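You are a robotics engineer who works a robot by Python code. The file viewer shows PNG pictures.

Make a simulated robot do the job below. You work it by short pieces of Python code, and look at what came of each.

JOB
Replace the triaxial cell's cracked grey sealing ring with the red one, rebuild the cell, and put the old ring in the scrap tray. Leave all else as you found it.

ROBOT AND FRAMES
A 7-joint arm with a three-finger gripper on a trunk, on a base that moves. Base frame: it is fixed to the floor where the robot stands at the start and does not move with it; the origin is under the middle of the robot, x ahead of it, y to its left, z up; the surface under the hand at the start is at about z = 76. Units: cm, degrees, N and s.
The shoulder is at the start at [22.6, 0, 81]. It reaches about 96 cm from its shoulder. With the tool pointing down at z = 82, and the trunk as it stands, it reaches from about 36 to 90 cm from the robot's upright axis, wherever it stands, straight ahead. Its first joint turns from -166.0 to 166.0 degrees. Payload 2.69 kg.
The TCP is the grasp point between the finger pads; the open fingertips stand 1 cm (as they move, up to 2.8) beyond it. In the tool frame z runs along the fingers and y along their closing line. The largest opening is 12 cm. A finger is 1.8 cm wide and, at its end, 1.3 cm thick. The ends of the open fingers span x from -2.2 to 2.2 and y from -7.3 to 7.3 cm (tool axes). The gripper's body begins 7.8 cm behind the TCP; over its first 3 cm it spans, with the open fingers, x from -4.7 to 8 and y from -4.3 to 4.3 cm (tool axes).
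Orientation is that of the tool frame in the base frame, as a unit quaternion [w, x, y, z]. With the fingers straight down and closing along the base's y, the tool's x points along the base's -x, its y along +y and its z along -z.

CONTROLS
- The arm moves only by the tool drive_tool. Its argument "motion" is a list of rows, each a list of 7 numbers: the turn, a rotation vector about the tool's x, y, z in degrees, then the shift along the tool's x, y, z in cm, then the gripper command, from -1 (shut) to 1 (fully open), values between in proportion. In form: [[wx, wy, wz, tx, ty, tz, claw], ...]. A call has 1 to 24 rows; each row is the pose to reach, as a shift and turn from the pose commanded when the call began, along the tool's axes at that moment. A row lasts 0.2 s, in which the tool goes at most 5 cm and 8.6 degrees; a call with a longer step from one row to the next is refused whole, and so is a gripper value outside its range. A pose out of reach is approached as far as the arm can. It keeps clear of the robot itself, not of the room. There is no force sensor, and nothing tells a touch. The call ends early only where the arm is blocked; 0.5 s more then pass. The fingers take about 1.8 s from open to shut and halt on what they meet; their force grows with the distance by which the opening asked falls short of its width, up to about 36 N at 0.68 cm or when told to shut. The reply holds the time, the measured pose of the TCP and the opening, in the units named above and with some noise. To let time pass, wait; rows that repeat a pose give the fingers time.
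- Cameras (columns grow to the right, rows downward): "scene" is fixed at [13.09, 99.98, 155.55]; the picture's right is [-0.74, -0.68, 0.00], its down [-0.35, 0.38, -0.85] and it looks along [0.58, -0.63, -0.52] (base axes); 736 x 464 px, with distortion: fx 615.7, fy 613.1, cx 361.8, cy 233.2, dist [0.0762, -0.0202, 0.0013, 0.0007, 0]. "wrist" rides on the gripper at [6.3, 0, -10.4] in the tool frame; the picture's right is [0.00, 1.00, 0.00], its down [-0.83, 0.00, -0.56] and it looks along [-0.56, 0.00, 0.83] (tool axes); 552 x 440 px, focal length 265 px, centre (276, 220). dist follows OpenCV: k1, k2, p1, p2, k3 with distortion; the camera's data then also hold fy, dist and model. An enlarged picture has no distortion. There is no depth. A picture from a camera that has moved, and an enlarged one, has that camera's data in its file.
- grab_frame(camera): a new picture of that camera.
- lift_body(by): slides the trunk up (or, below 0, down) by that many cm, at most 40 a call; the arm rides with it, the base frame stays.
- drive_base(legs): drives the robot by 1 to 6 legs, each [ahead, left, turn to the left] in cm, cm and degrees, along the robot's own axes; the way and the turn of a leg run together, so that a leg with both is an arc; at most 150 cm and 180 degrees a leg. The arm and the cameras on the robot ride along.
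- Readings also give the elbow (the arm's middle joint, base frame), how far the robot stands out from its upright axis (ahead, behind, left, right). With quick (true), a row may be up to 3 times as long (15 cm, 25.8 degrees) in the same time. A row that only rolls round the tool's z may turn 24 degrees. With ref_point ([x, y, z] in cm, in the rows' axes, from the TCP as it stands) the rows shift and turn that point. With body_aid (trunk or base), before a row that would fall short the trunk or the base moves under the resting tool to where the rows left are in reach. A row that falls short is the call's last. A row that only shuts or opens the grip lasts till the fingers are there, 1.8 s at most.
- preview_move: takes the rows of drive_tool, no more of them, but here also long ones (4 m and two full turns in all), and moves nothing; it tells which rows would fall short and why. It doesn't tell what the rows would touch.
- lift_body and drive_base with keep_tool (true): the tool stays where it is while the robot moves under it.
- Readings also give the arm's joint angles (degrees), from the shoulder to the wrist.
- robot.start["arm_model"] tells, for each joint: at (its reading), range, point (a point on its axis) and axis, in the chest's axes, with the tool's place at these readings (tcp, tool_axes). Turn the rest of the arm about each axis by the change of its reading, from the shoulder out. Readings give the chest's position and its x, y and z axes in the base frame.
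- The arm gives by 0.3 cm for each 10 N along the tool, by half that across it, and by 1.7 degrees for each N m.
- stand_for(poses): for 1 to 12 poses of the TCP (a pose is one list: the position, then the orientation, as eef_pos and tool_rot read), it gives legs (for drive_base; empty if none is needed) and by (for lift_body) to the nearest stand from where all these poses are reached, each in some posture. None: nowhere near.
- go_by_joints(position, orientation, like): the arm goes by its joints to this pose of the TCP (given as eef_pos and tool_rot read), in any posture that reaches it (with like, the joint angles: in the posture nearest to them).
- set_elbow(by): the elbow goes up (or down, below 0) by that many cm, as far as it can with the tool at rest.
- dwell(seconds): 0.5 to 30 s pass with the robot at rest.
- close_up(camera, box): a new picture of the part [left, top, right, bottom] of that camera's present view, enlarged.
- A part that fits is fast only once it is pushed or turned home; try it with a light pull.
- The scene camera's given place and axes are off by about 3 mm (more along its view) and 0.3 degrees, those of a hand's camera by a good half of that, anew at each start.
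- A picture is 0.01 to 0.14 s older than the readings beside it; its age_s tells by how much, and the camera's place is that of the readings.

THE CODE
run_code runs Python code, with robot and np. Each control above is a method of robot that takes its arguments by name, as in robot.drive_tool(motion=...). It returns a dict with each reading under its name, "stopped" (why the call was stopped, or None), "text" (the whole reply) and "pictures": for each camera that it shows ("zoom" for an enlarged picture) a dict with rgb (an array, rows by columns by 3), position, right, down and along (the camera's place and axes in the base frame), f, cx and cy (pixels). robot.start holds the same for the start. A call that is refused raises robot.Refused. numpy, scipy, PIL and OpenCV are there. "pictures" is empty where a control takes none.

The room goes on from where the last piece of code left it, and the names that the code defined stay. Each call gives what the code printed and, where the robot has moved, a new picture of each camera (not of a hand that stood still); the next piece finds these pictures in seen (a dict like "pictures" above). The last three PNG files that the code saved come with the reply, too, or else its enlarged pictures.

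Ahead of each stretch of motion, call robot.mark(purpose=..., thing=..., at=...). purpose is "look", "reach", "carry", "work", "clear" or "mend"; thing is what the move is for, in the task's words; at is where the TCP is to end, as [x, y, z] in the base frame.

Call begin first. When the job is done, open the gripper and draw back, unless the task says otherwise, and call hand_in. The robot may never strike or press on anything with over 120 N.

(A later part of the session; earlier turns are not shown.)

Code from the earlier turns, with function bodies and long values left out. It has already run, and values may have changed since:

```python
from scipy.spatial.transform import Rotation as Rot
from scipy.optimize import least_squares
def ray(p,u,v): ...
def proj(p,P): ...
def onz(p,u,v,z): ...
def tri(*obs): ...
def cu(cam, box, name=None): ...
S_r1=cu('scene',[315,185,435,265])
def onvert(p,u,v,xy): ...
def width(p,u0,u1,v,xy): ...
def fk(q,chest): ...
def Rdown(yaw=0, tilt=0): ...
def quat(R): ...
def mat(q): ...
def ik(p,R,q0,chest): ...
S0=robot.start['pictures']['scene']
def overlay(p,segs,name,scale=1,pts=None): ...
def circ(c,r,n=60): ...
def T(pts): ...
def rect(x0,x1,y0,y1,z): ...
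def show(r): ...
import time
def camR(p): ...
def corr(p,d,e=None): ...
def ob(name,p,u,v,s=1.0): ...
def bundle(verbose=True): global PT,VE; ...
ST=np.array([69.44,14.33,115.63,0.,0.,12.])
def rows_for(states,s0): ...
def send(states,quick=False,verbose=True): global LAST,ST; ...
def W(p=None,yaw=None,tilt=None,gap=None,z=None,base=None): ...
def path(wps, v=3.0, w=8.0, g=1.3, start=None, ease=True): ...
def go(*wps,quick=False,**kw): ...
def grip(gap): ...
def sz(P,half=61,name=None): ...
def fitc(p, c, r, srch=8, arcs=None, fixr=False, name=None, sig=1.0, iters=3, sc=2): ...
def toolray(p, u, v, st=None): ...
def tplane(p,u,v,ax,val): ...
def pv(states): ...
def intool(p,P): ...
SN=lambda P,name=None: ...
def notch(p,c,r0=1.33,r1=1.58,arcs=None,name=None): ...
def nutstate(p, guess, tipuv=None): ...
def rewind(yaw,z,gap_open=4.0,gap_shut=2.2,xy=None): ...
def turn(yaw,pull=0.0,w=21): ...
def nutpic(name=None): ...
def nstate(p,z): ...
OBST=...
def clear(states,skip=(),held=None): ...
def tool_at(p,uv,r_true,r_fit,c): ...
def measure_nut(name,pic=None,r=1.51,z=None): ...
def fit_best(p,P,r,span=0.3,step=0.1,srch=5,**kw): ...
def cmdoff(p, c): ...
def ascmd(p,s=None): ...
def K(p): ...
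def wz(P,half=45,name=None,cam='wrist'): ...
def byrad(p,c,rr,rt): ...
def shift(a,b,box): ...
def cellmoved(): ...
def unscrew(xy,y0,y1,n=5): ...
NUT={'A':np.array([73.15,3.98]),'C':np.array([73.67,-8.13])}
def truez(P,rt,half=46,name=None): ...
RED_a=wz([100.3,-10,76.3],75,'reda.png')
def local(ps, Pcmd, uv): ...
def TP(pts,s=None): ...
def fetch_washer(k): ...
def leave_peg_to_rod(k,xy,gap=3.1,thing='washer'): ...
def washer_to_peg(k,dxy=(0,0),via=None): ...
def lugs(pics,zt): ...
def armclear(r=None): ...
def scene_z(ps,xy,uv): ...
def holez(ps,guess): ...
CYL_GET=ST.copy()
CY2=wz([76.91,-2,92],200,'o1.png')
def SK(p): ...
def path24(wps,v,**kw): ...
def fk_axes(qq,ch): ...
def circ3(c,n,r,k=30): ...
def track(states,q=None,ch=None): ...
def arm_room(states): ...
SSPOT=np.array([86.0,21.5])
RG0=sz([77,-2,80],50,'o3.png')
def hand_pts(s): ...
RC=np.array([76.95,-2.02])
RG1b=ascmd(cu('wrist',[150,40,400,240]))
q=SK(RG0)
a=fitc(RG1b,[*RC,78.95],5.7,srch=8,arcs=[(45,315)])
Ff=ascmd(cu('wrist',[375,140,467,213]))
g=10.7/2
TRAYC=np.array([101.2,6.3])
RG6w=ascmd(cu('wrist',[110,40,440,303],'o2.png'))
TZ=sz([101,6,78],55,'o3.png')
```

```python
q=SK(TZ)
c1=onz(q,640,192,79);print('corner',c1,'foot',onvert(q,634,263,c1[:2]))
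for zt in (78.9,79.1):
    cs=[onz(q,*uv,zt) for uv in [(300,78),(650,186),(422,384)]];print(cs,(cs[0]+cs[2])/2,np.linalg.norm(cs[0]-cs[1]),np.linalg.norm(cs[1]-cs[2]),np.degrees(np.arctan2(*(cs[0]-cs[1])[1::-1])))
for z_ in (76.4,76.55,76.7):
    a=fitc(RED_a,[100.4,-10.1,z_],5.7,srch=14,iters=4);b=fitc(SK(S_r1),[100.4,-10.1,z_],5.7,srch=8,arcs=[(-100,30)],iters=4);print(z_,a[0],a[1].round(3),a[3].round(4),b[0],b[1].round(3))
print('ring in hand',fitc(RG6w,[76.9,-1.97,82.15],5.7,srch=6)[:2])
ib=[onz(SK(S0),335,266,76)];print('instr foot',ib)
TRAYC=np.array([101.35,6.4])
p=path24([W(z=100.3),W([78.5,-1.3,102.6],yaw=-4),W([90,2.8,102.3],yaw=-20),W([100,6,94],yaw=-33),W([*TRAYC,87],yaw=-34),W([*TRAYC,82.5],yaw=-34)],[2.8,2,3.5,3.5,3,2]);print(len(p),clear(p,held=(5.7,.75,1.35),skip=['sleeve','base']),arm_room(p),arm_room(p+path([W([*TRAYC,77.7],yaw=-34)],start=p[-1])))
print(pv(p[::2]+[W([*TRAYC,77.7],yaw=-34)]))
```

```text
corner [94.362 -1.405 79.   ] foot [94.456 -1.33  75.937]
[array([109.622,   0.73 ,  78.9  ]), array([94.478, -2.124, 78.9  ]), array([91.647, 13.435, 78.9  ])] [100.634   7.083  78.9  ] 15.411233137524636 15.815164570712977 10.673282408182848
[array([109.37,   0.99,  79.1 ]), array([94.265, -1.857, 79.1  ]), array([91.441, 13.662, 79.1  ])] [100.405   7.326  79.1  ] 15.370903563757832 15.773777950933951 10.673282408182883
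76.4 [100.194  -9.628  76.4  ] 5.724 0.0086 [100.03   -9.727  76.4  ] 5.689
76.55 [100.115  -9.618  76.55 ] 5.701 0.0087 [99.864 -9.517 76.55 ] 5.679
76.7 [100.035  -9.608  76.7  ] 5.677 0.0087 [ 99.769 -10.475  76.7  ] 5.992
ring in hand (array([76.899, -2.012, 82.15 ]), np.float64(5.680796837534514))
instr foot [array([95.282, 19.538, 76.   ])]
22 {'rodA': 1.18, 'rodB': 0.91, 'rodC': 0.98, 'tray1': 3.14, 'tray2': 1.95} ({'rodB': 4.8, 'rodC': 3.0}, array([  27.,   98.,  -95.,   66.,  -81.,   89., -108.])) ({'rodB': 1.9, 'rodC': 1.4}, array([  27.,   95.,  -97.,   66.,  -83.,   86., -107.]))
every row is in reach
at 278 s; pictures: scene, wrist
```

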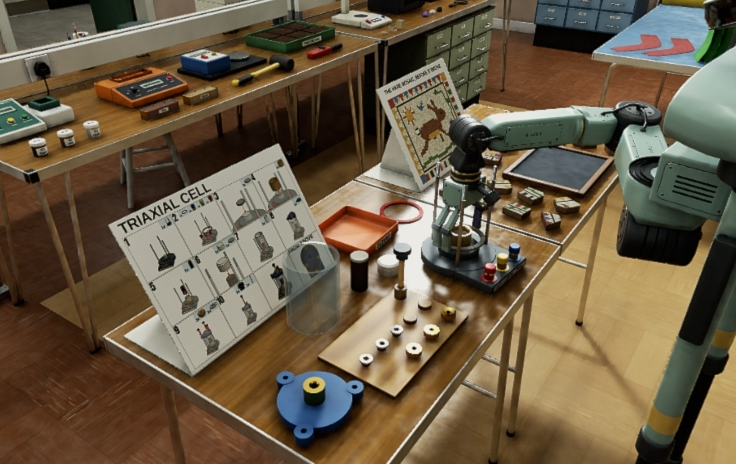

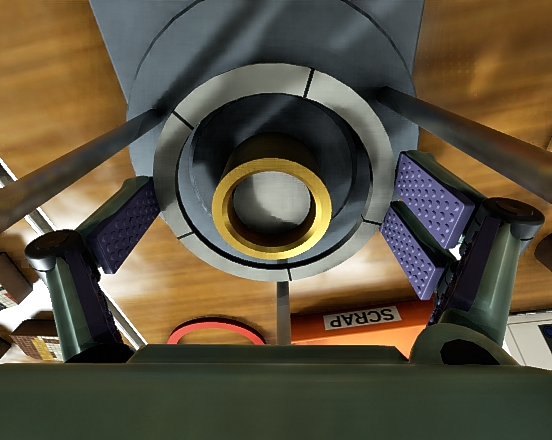

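```python
TRAYC=np.array([100.65,7.0]);OBST.pop('tray1');OBST.pop('tray2')
p=path24([W(z=100.8),W([78.5,-1.3,103],yaw=-4),W([90,3,102.6],yaw=-20),W([99.3,6.6,94],yaw=-33),W([*TRAYC,87],yaw=-34),W([*TRAYC,82],yaw=-34)],[2.8,2,3.5,3.5,3,2]);print(len(p),clear(p,held=(5.7,.75,1.35),skip=['sleeve','base']),arm_room(p))
send(p);print(LAST['elbow'],arm_room(path([W(z=77.7)])))
TW=ascmd(robot.grab_frame(camera='wrist')['pictures']['wrist'])
def sq(c,h,ang,z):
    R=Rot.from_euler('z',ang,degrees=True).as_matrix();return np.array([[h,h,0],[-h,h,0],[-h,-h,0],[h,-h,0],[h,h,0]])@R.T+[*c,z]
overlay(TW,[sq(TRAYC,7.8,10.7,79),(sq(TRAYC,7.5,10.7,76.25),(0,255,255))],'o1.png',2)
z=sz([78,-5,100],80,'o2.png')
```

```text
22 {'rodA': 1.18, 'rodB': 0.91, 'rodC': 0.98} ({'rodB': 4.4, 'rodC': 3.1}, array([  27.,   98.,  -95.,   68.,  -81.,   89., -106.]))
t 282.7 cmd [100.65   7.    82.   -34.     0.    10.85] err [-0.12 -0.07  0.04] [ 0.22 -0.07 -0.08] gap 11.36 q [27.9, 97.5, -93.7, 68.2, -81.5, 89.2, -105.8] cz 100.86
[70.56, -13.53, 105.42] ({'rodB': 1.5, 'rodC': 1.2}, array([  28.,   94.,  -96.,   69.,  -84.,   86., -106.]))
at 283 s; pictures: scene, wrist, o1.png, o2.png
```

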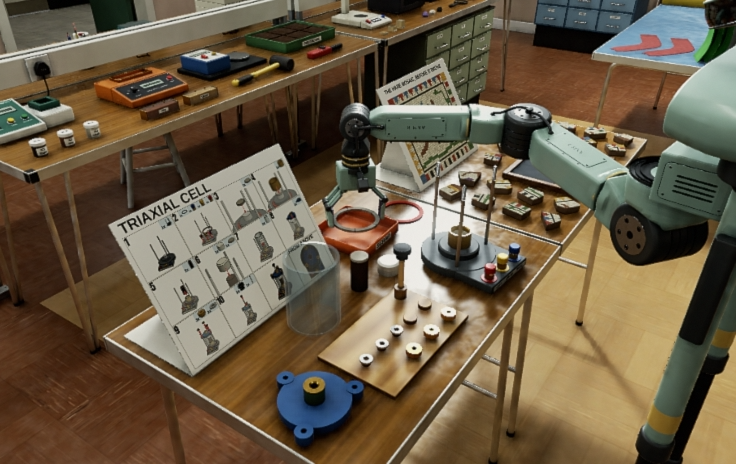

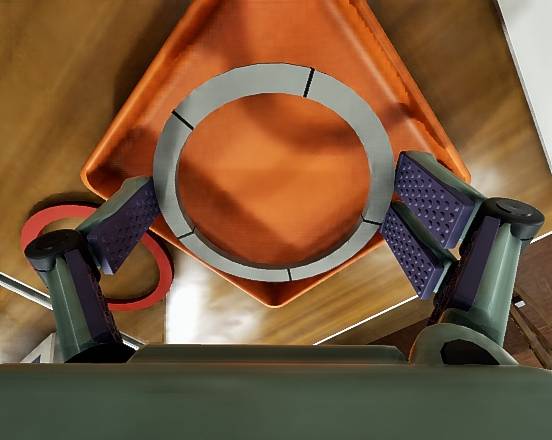

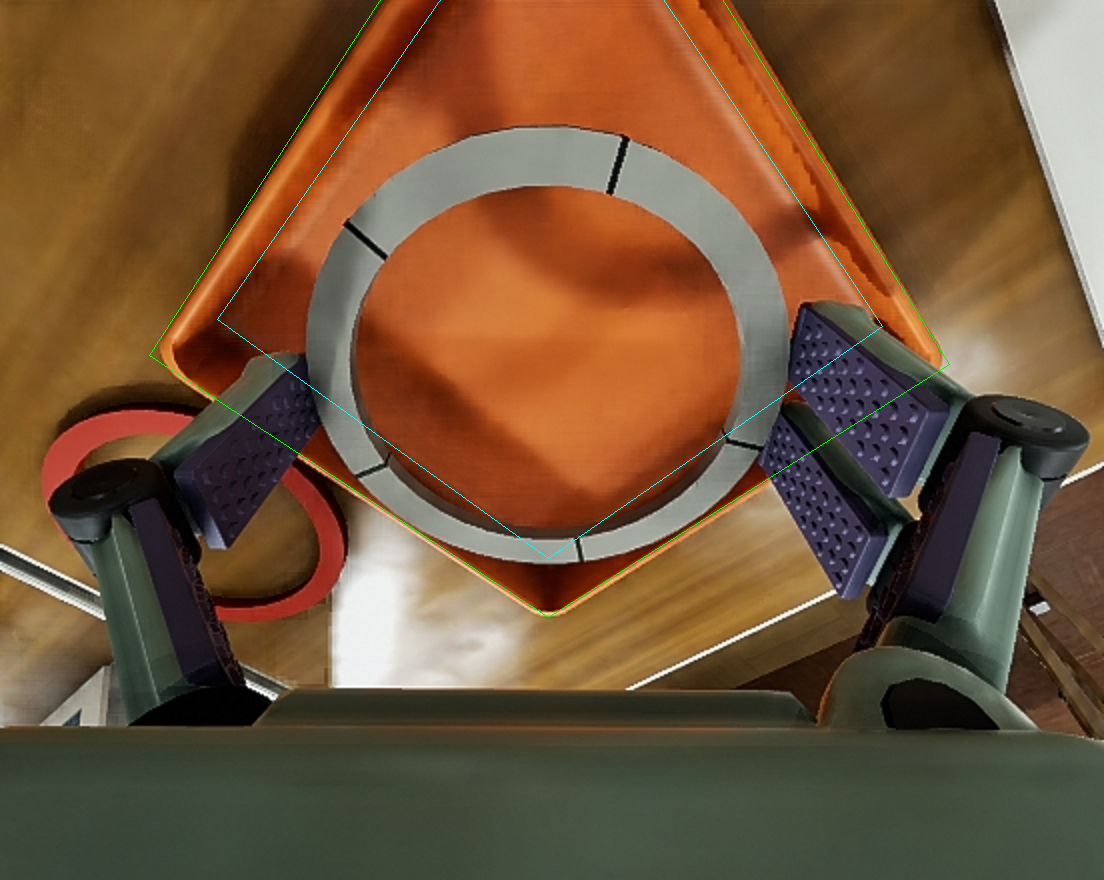

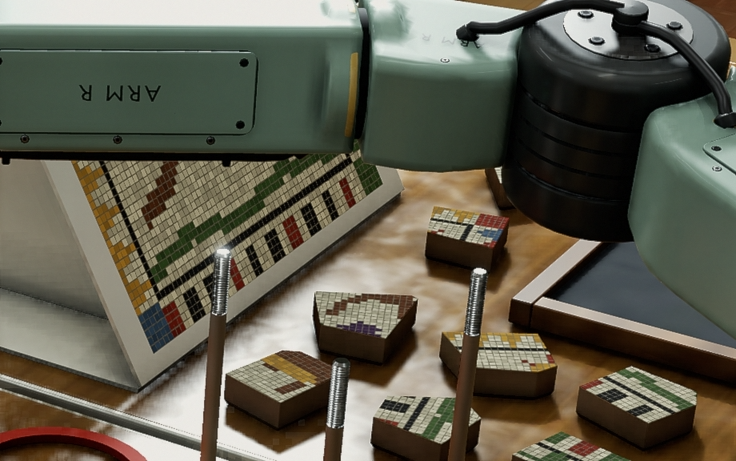

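```python
r=robot.set_elbow(by=3);LAST=r;show(r);print(r['elbow'],np.array(r['eef_pos'])-ST[:3])
p=path([W(z=78.6),W(z=77.7)],v=[1.8,.6]);print(arm_room(p))
send(p);print(LAST['elbow'],arm_room([ST]))
z=sz([101,6,78],55,'o1.png')
```

```text
{'stopped': None, 'time_s': 283.4, 'eef_pos': [100.53, 6.97, 82.06], 'tool_rot': [0.0, 0.293, 0.956, 0.002], 'finger_gap': 11.36, 'joint angles': [26.7, 104.5, -103.9, 68.1, -71.1, 82.8, -107.4], 'robot x, y, heading': [15.13, 0.2, -0.1], 'chest position': [27.58, 0.05, 100.77]}
[70.32, -12.58, 108.76] [-0.12 -0.03  0.06]
({'rodB': 3.0, 'rodC': 3.7}, array([  26.,  101., -106.,   69.,  -73.,   79., -107.]))
t 284.6 cmd [100.65   7.    77.7  -34.     0.    10.85] err [-0.02  0.09  0.29] [ 0.03  0.11 -0.08] gap 11.36 q [26.5, 101.1, -105.8, 68.5, -73.5, 79.8, -106.9] cz 100.8
[70.77, -12.82, 107.07] ({'rodB': 2.9, 'rodC': 3.7}, array([  27.,  101., -106.,   69.,  -74.,   80., -107.]))
at 285 s; pictures: scene, wrist, o1.png
```

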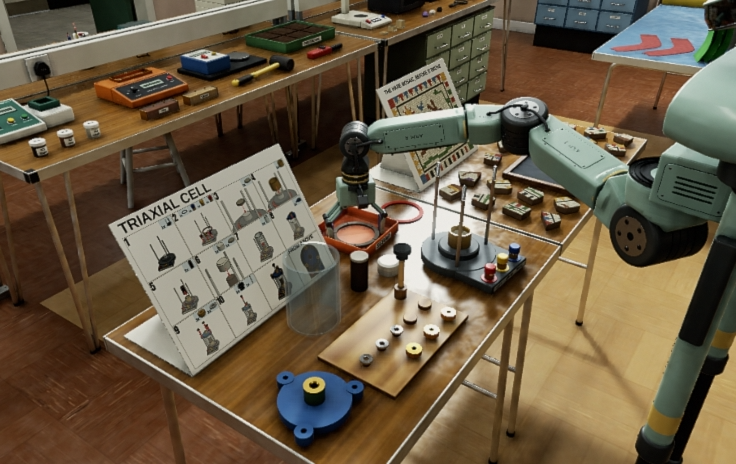

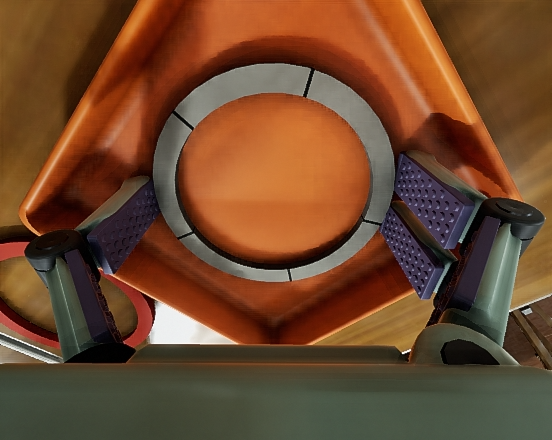

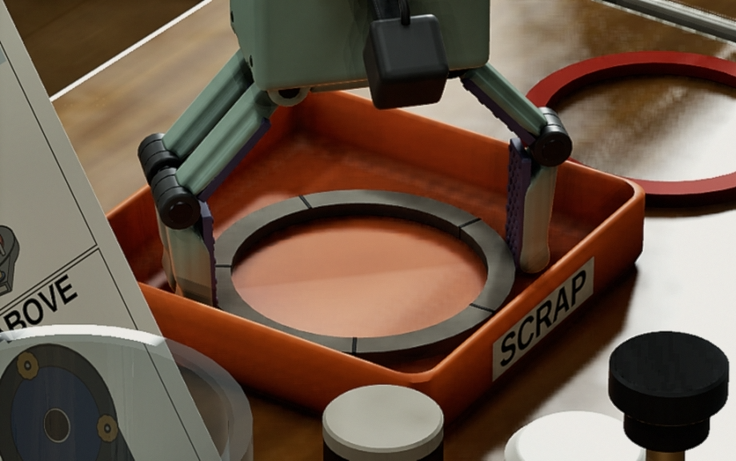

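```python
robot.mark(purpose='clear',thing='cracked grey sealing ring',at=[*TRAYC,82])
grip(12)
RR=np.array([100.1,-9.65])
robot.mark(purpose='reach',thing='red sealing ring',at=[*RR,77.35])
p=path24([W(z=81.3),W([100.5,4,83.3]),W([100.2,-7,83.3]),W([*RR,81.0])],[1.6,2,3.5,1.8]);print(len(p),arm_room(p))
send(p)
RD1=ascmd(cu('wrist',[140,30,410,245]));
for z_ in (76.4,76.55,76.7):
    a=fitc(RD1,[*RR,z_],5.7,srch=9,iters=4);print(z_,a[0],a[1].round(3),a[3].round(4))
c=byrad(RD1,a[0],a[1],5.7);print(c);fitc(RD1,c,5.7,srch=4,name='o1.png');print('inner',fitc(RD1,c,4.72,srch=5,arcs=[(100,200)])[:2])
z=sz([100.5,0,78],70,'o2.png')
```

```text
t 285.2 cmd [100.65   7.    77.7  -34.     0.    12.  ] err [ 0.01 -0.04  0.08] [-0.08  0.14 -0.08] gap 11.99 q [26.4, 101.1, -105.9, 68.5, -73.6, 79.8, -106.8] cz 100.78
11 ({'rodB': 3.4, 'rodC': 4.0}, array([  42.,  103., -104.,   69.,  -72.,   82., -122.]))
t 287.9 cmd [100.1   -9.65  81.   -34.     0.    12.  ] err [-0.08  0.16  0.13] [ 0.03  0.11 -0.08] gap 11.99 q [42.2, 102.9, -103.0, 68.8, -73.1, 83.0, -121.8] cz 100.79
76.4 [99.997 -9.629 76.4  ] 5.583 0.0352
76.55 [100.109  -9.624  76.55 ] 5.581 0.0301
76.7 [100.09   -9.597  76.7  ] 5.624 0.0257
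[100.16   -9.645  76.501]
inner (array([100.214,  -9.628,  76.501]), np.float64(4.769419894257858))
at 288 s; pictures: scene, wrist, o1.png, o2.png
```

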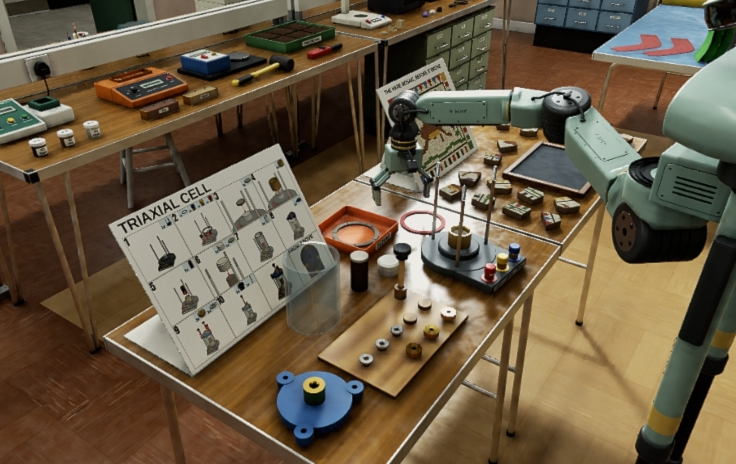

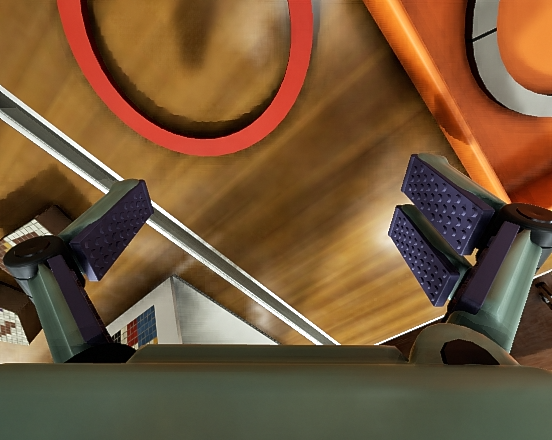

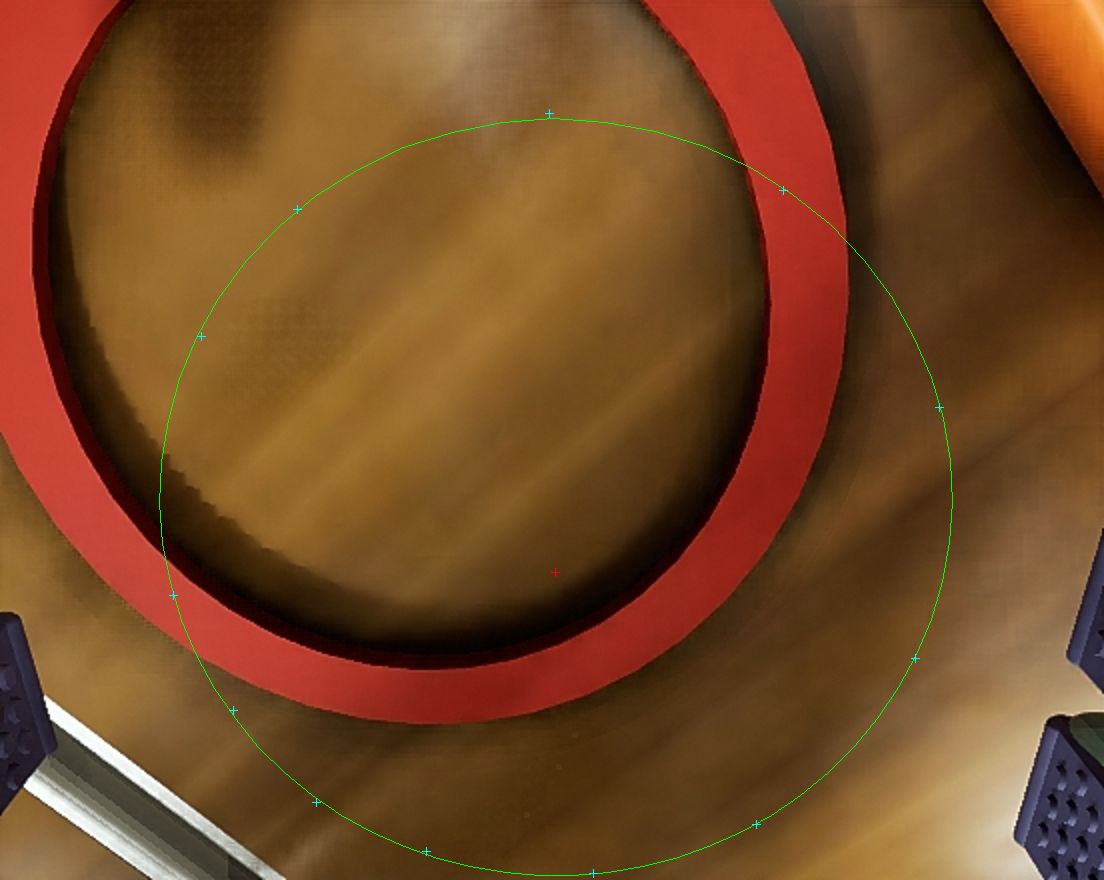

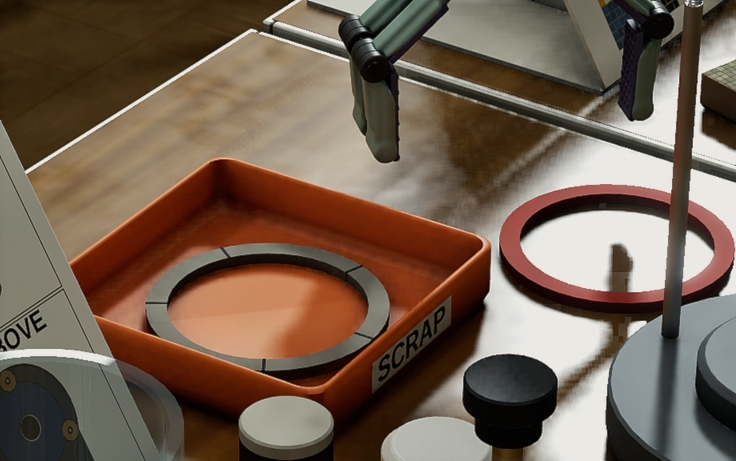

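```python
Wn=ascmd(robot.grab_frame(camera='wrist')['pictures']['wrist'])
pts_=np.array([onz(Wn,*uv,76.55) for uv in [(57,0),(88,90),(140,137),(210,155),(270,133),(305,75),(312,10)]])
s=least_squares(lambda x:np.linalg.norm(pts_[:,:2]-x[:2],axis=1)-5.7,pts_[:,:2].mean(0)-[2,0]);print(s.x,s.fun)
RD1=ascmd(cu('wrist',[45,0,325,223]))
a=fitc(RD1,[*s.x,76.55],5.7,srch=8,iters=4,name='o1.png');print(a,byrad(RD1,a[0],a[1],5.7))
z=sz([*s.x,77],50,'o2.png');b=fitc(SK(z),a[0],5.7,srch=8,arcs=[(-100,30)],iters=4);print(b)
cellmoved()
TZ2=sz([101,6,78],55);print('tray shift',shift(TZ,TZ2,(470,240,610,400)))
time.sleep(1.0);z2=sz([*s.x,77],50);print('ring still?',shift(z,z2,(200,140,420,330)))
z=cu('scene',[260,180,540,450],'o3.png')
```

```text
[92.497 -9.414] [-0.112  0.18   0.031 -0.123  0.016  0.012  0.062]
(array([92.496, -9.321, 76.55 ]), np.float64(5.676354417642425), array([283.953,  72.979]), np.float64(0.0063978422085297915)) [92.486 -9.335 76.488]
(array([92.574, -9.146, 76.55 ]), np.float64(5.682541423085959), array([366.786, 242.473]), np.float64(0.013811992846976207))
cell shift px (24/cm) (array([ 0.11, -0.05], dtype=float32), 0.992) (array([0.27, 5.79], dtype=float32), 0.643)
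tray shift (array([ 0.33, -0.28], dtype=float32), 0.905)
ring still? (array([ 0., -0.], dtype=float32), 1.0)
at 288 s; pictures: o1.png, o2.png, o3.png
```

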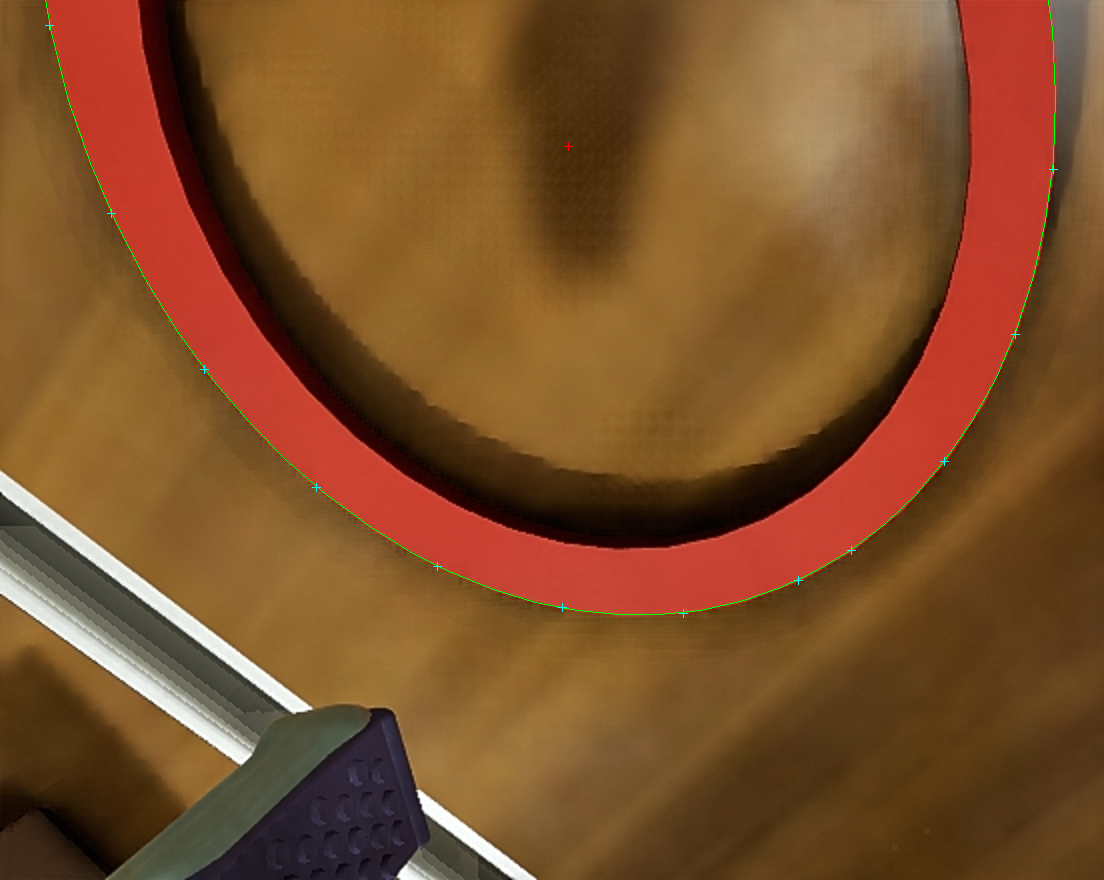

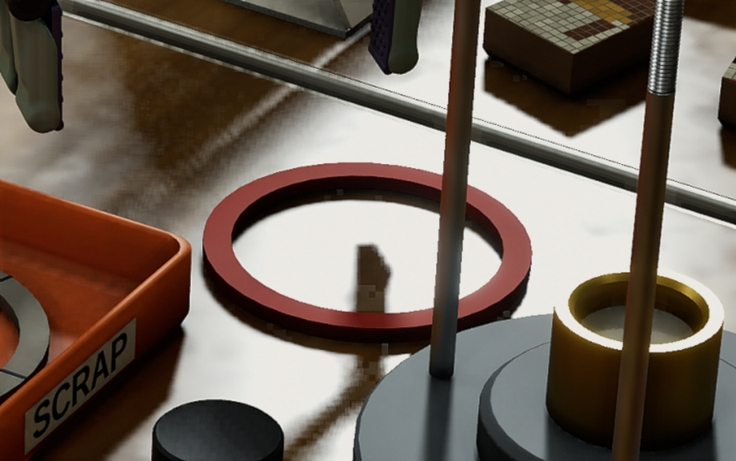

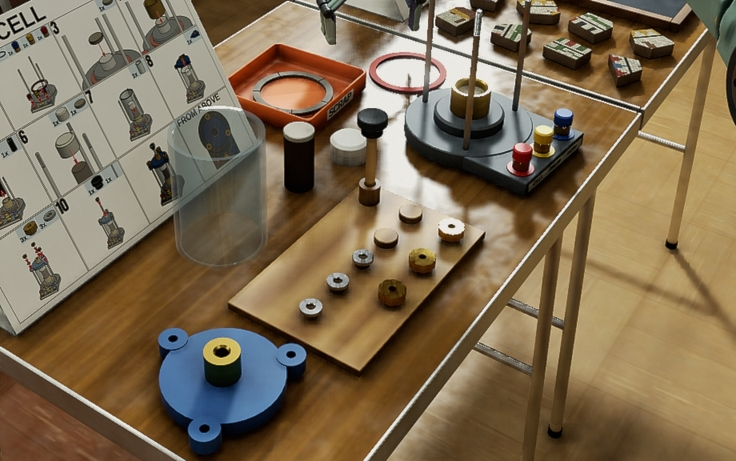

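```python
for i,t in enumerate(np.linspace(0,1,16)):
    a_=np.array([94.48,-2.12])*(1-t)+np.array([109.6,.73])*t+[0,.2];OBST['tw%d'%i]=(*a_,.35,76,79.05)
for i,t in enumerate(np.linspace(0,.4,7)):
    a_=np.array([94.48,-2.12])*(1-t)+np.array([91.65,13.4])*t;OBST['tv%d'%i]=(*a_,.35,76,79.05)
RR=np.array([92.49,-9.33])
robot.mark(purpose='reach',thing='red sealing ring',at=[*RR,77.33])
p=path([W([94.5,-9.5,81.4],yaw=-52),W([*RR,80.4],yaw=-58)],v=[2.2,1.3]);print(len(p),clear(p),arm_room(p));print(clear([W([*RR,77.3],yaw=-58)]))
assert min(clear(p).values())>0.8
send(p)
RD1=ascmd(cu('wrist',[140,30,410,245]))
a=fitc(RD1,[*RR,76.55],5.7,srch=9,iters=4,name='o1.png');print(a,byrad(RD1,a[0],a[1],5.7))
print('inner',fitc(RD1,a[0],4.72,srch=5,arcs=[(50,200)])[:2])
```

```text
6 {'rodB': 2.54, 'tw0': 2.72, 'tw1': 2.33, 'tw2': 1.96, 'tw3': 1.87, 'tw4': 2.19, 'tw5': 2.14, 'tw6': 2.03, 'tw7': 1.85, 'tw8': 2.1, 'tw9': 2.7, 'tw10': 3.42, 'tv0': 2.57, 'tv1': 3.5} ({}, array([  53.,  108., -104.,   90.,  -72.,   77.,  -89.]))
{'rodB': 2.54, 'tw0': 2.7, 'tw1': 2.31, 'tw2': 1.94, 'tw3': 1.84, 'tw4': 2.12, 'tw5': 2.58, 'tw6': 3.28, 'tv0': 2.55, 'tv1': 3.49}
t 289.7 cmd [ 92.49  -9.33  80.4  -58.     0.    12.  ] err [-0.13 -0.12  0.  ] [0.16 0.04 0.1 ] gap 11.99 q [53.4, 108.3, -104.2, 90.6, -71.1, 76.2, -89.4] cz 100.82
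(array([92.602, -9.267, 76.55 ]), np.float64(5.700441590881176), array([280.34 , 293.899]), np.float64(0.006782421528177096)) [92.602 -9.266 76.551]
inner (array([92.603, -9.256, 76.55 ]), np.float64(4.710465424963184))
at 290 s; pictures: scene, wrist, o1.png
```

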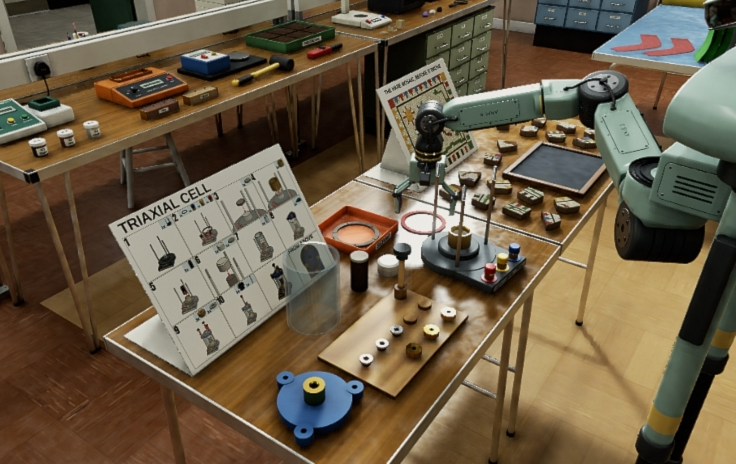

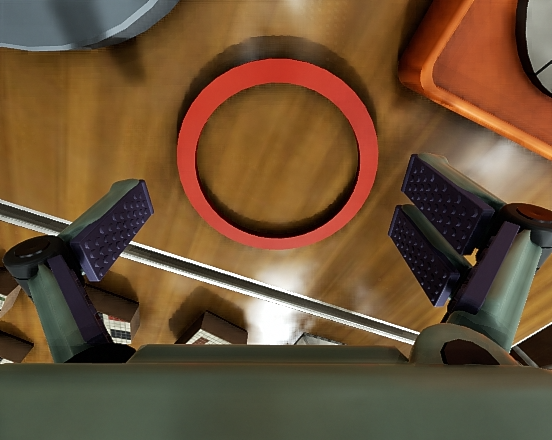

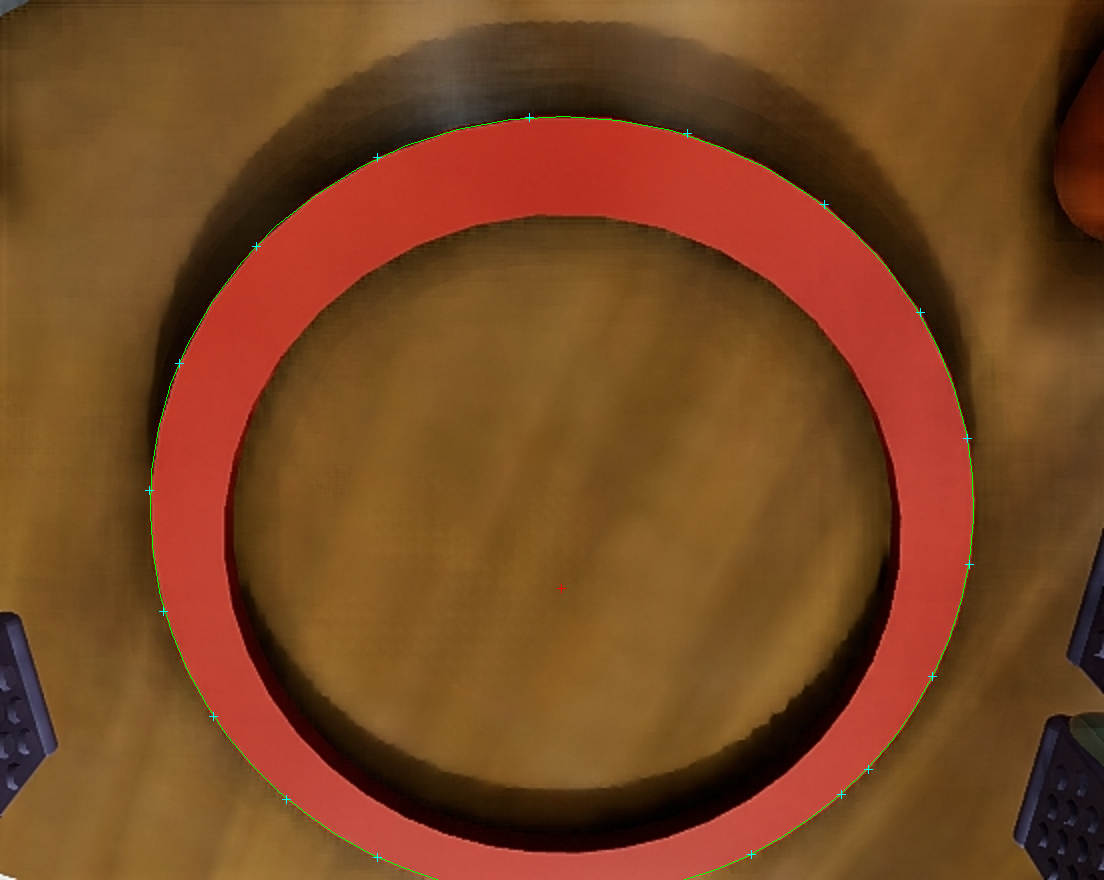

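```python
go(W([92.60,-9.27,78.5]),W([92.60,-9.27,77.36]),v=[1.2,.7]);r=grip(10.75)
assert 11.2<r['finger_gap']<11.5
RD2=ascmd(cu('wrist',[110,40,440,303]));print('in hand',fitc(RD2,[92.6,-9.27,76.55],5.7,srch=6)[:2])
robot.mark(purpose='carry',thing='red sealing ring',at=[76.9,-1.98,79.88])
p=path24([W(z=79.5),W([92.8,-9.5,92],yaw=-45),W([90.5,-8.5,101],yaw=-30),W([82,-4.2,103.2],yaw=-10),W([77.1,-2.05,102.3],yaw=-3),W([76.92,-1.98,100.6],yaw=-3)],[1,3.5,3.5,3.5,3,1.3]);print(len(p),clear(p,held=(5.7,.75,1.35),skip=[k for k in OBST if k[:2] in('tw','tv')]),arm_room(p))
send(p)
RD3=ascmd(cu('wrist',[110,40,440,303],'o1.png'));a=fitc(RD3,[76.92,-1.98,100.6-.81],5.7,srch=6);print('in hand',a[:2],a[3])
for k in 'ACB':
    pr=wz([*NUT[k],97.2],46);c2,r2,uv,m=fit_best(pr,[*NUT[k],98.19],.3);print(k,c2,r2,m)
z=sz([77,-2,99],70,'o2.png')
```

```text
t 291.1 cmd [ 92.6   -9.27  77.36 -58.     0.    12.  ] err [-0.05  0.09  0.14] [0.31 0.09 0.1 ] gap 11.99 q [52.6, 105.9, -106.3, 90.4, -73.3, 74.1, -88.9] cz 100.82
t 292.1 cmd [ 92.6   -9.27  77.36 -58.     0.    10.75] err [-0.04  0.06  0.18] [ 0.36 -0.07  0.1 ] gap 11.38 q [52.6, 105.9, -106.2, 90.4, -73.3, 74.1, -89.0] cz 100.82
in hand (array([92.503, -9.207, 76.55 ]), np.float64(5.668995280360086))
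16 {'rodA': 1.56, 'rodB': 1.33, 'rodC': 1.4, 'base': 2.66} ({}, array([  69.,  121.,  -72.,  113.,  -55.,   93., -128.]))
t 295.6 cmd [ 76.92  -1.98 100.6   -3.     0.    10.75] err [-0.08 -0.11  0.01] [ 0.01  0.46 -0.09] gap 11.38 q [66.5, 113.8, -68.1, 112.5, -59.0, 99.5, -123.6] cz 100.84
in hand (array([76.815, -2.022, 99.79 ]), np.float64(5.669744307647465)) 0.010206325410402783
A [73.192  4.025 98.19 ] 0.299626265541105 0.0016876267065327744
C [73.719 -8.162 98.19 ] 0.2998511288822658 0.002058903676652013
B [84.119 -1.609 98.19 ] 0.2912926046786488 0.00560444710848651
at 296 s; pictures: scene, wrist, o1.png, o2.png
```

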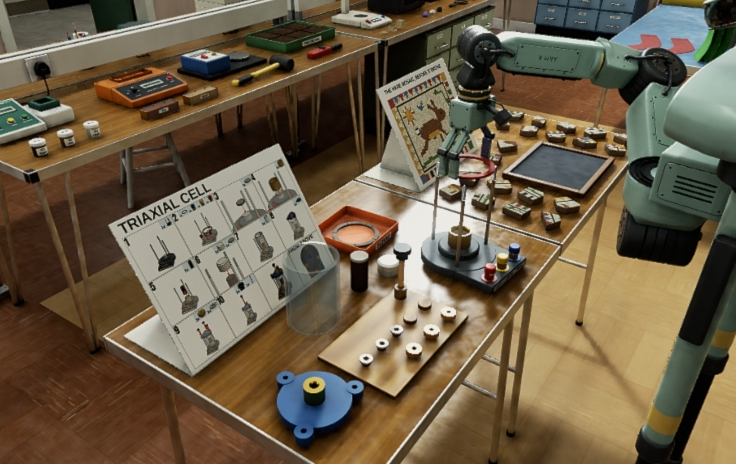

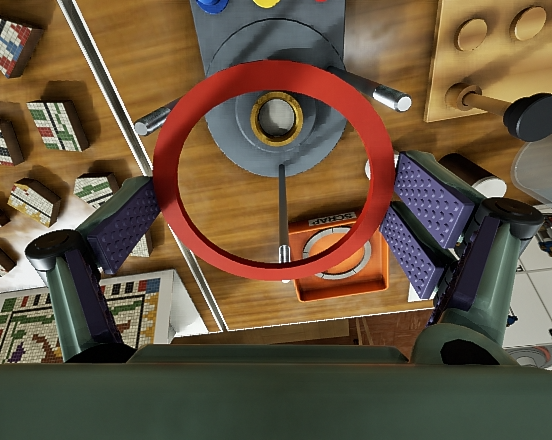

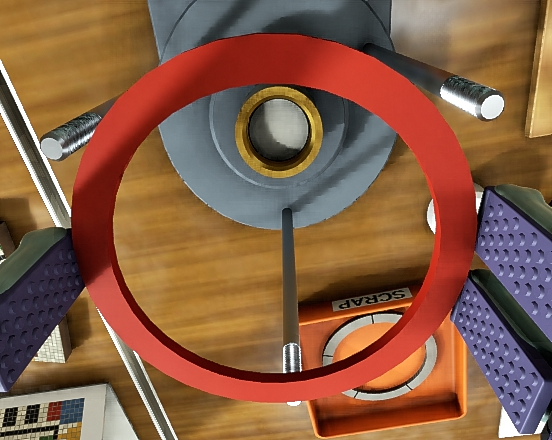

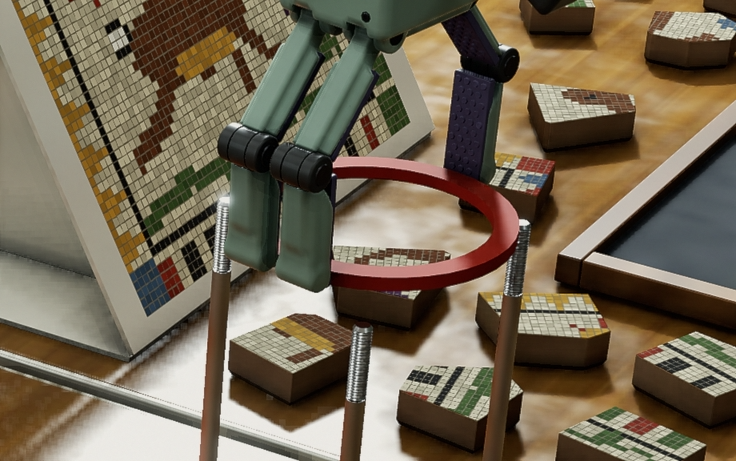

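```python
p=path([W([77.0,-1.95,97.5]),W([77.0,-1.95,82.2])],v=[1.3,2.4]);print(clear(p,held=(5.7,.85,1.45),skip=['sleeve','base']),arm_room(p))
send(p)
RD4=ascmd(cu('wrist',[130,40,420,271],'o1.png'))
a=fitc(RD4,[76.93,-1.99,82.2-.87],5.7,srch=6,arcs=[(-80,80),(100,260)]);print('ring',a[:2],a[3],byrad(RD4,a[0],a[1],5.7))
b=fit_best(RD4,[76.92,-1.98,83.7],2.6,span=.1,srch=6);print('sleeve',b[:2],b[3],byrad(RD4,b[0],b[1],2.6))
c=fitc(RD4,[76.95,-1.98,80.0],4.37,srch=4,arcs=[(0,360)]);print('boss top',c[:2],c[3])
z=sz([77,-2,80.5],50,'o2.png')
```

```text
{'rodA': 1.18, 'rodB': 0.81, 'rodC': 1.01} ({'rodC': 3.9}, array([  66.,  102.,  -88.,  124.,  -79.,   84., -119.]))
t 298.2 cmd [77.   -1.95 82.2  -3.    0.   10.75] err [-0.06  0.09  0.06] [-0.01 -0.34 -0.09] gap 11.38 q [65.8, 102.3, -88.3, 124.6, -79.1, 84.3, -118.4] cz 100.73
ring (array([76.922, -1.99 , 81.33 ]), np.float64(5.694031352208425)) 0.007691020558025841 [76.928 -1.991 81.318]
sleeve (array([76.812, -2.066, 83.7  ]), np.float64(2.5879478259967708)) 0.004725979774252931 [76.84  -2.068 83.659]
boss top (array([76.897, -2.076, 80.   ]), np.float64(4.355950021080347)) 0.008598380201331857
at 298 s; pictures: scene, wrist, o1.png, o2.png
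```

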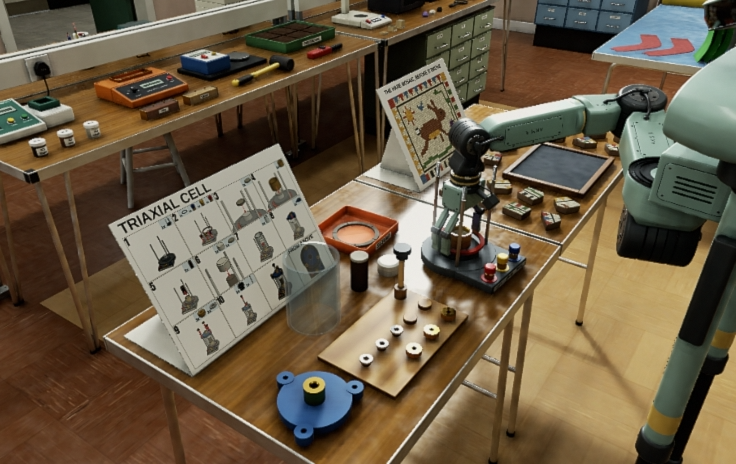

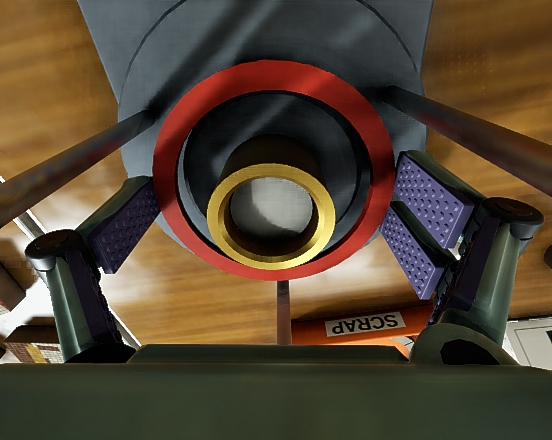

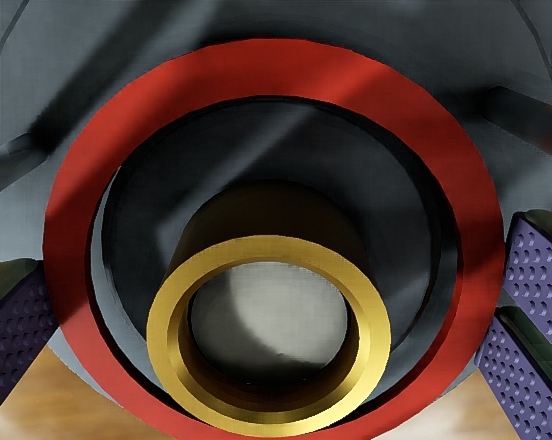

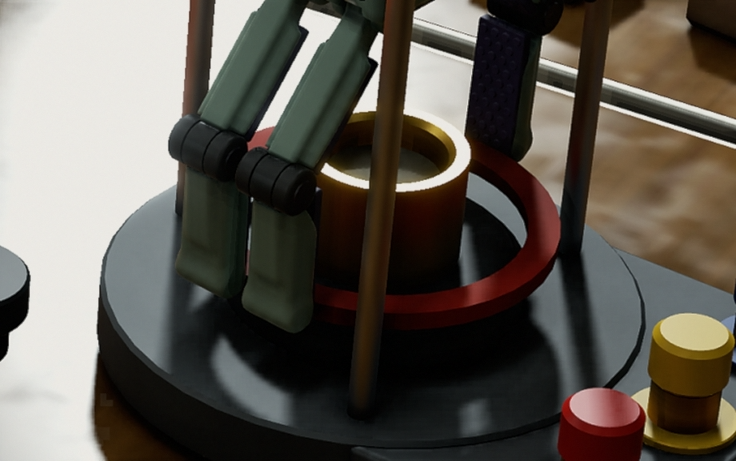

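```python
go(W([76.91,-2.03,81.6]),W([76.91,-2.03,79.8]),v=[.5,.55])
RD5=ascmd(cu('wrist',[110,40,440,303],'o1.png'));a=fitc(RD5,[76.84,-2.07,79.8-.87],5.7,srch=6,arcs=[(60,80),(100,255),(275,300)]);print('ring',a[:2],a[3],byrad(RD5,a[0],a[1],5.7))
z=sz([77,-2,80],50,'o2.png')
```

```text
t 299.5 cmd [76.91 -2.03 79.8  -3.    0.   10.75] err [0.03 0.05 0.13] [-0.01 -0.23 -0.09] gap 11.38 q [65.8, 100.8, -91.2, 125.2, -81.9, 82.6, -118.1] cz 100.74
ring (array([76.829, -2.07 , 78.93 ]), np.float64(5.691953648872561)) 0.005315650815655992 [76.838 -2.071 78.914]
at 300 s; pictures: scene, wrist, o1.png, o2.png
```

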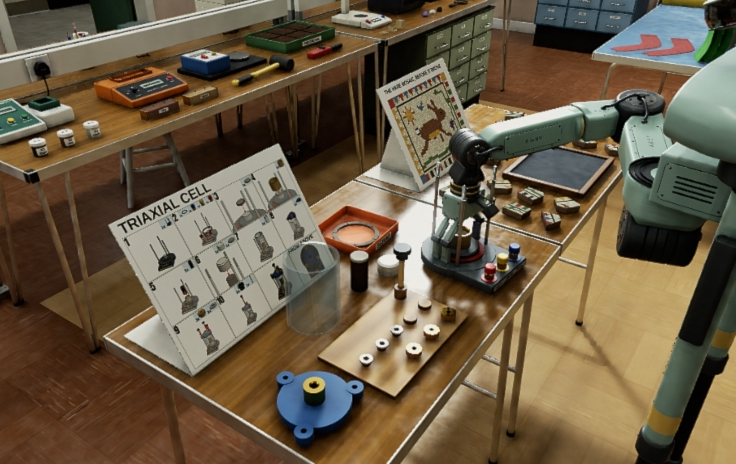

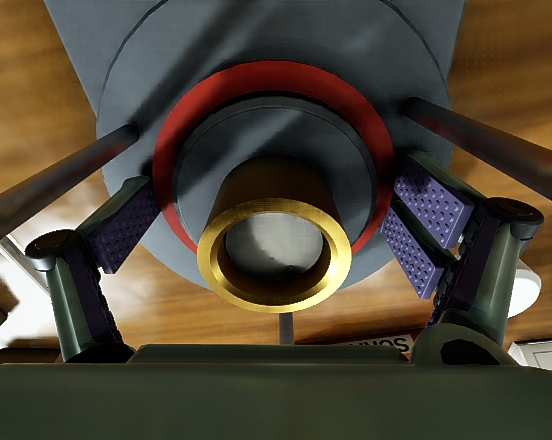

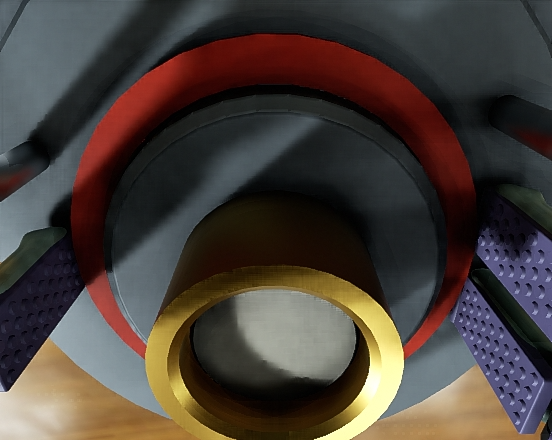

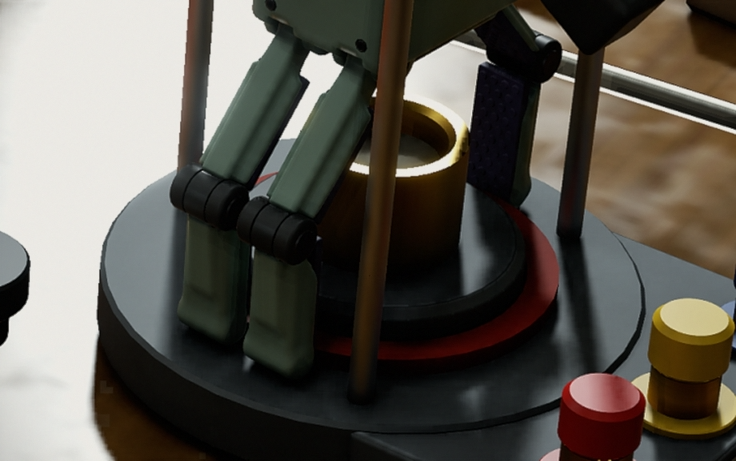

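```python
robot.mark(purpose='work',thing='red sealing ring',at=[76.91,-2.03,79.5])
send([W(z=79.65),W(z=79.5)])
robot.mark(purpose='clear',thing='red sealing ring',at=[76.93,-2.02,101])
send([W(z=79.88),W(z=79.88,gap=12)])
for k in [k for k in OBST if k[:2] in('tw','tv')]: OBST.pop(k)
robot.mark(purpose='reach',thing='sample with its porous stone',at=[*SSPOT,83.42])
p=path24([W([76.93,-2.02,81.5]),W([76.95,-2.02,100.3]),W([78.2,1,103],gap=11.5),W([83,14,101],gap=7),W([85.8,21,93],gap=5),W([*SSPOT,88.2],gap=4.9)],[1,3.2,2.5,4,4,2]);print(len(p),clear(p,skip=['base']),arm_room(p))
assert min(clear(p,skip=['base']).values())>0.8
send(p)
ps=wz([*SSPOT,84],60,'o1.png');c,r,uv,m=fit_best(ps,[*SSPOT,84.17],1.82,span=.1,srch=8);print('stone',c,r,m,byrad(ps,c,r,1.822))
RS=sz([77,-2,80],50,'o2.png');z=sz([*SSPOT,80],45,'o3.png')
```

```text
t 300.1 cmd [76.91 -2.03 79.5  -3.    0.   10.75] err [0.03 0.05 0.43] [-0.01 -0.34 -0.09] gap 11.38 q [65.8, 100.8, -91.2, 125.2, -82.0, 82.6, -118.1] cz 100.79
t 300.8 cmd [76.91 -2.03 79.88 -3.    0.   12.  ] err [ 0.03 -0.02 -0.1 ] [-0.12 -0.11 -0.09] gap 11.98 q [65.7, 100.9, -91.3, 125.2, -81.9, 82.7, -118.0] cz 100.76
20 {'rodA': 1.41, 'rodB': 1.54, 'rodC': 1.6, 'sleeve': 2.79, 'sam_t': 1.28} ({'rodC': 2.0}, array([  25.,  111.,  -94.,   94.,  -69.,   85., -109.]))
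t 305.4 cmd [86.  21.5 88.2 -3.   0.   4.9] err [-0.1   0.04  0.02] [ 0.01  0.23 -0.09] gap 4.93 q [24.5, 106.4, -89.3, 94.4, -73.5, 89.6, -107.0] cz 100.86
stone [86.033 21.554 84.17 ] 1.8372694335297428 0.006979387836483664 [85.98  21.557 84.29 ]
at 305 s; pictures: scene, wrist, o1.png, o2.png, o3.png
```

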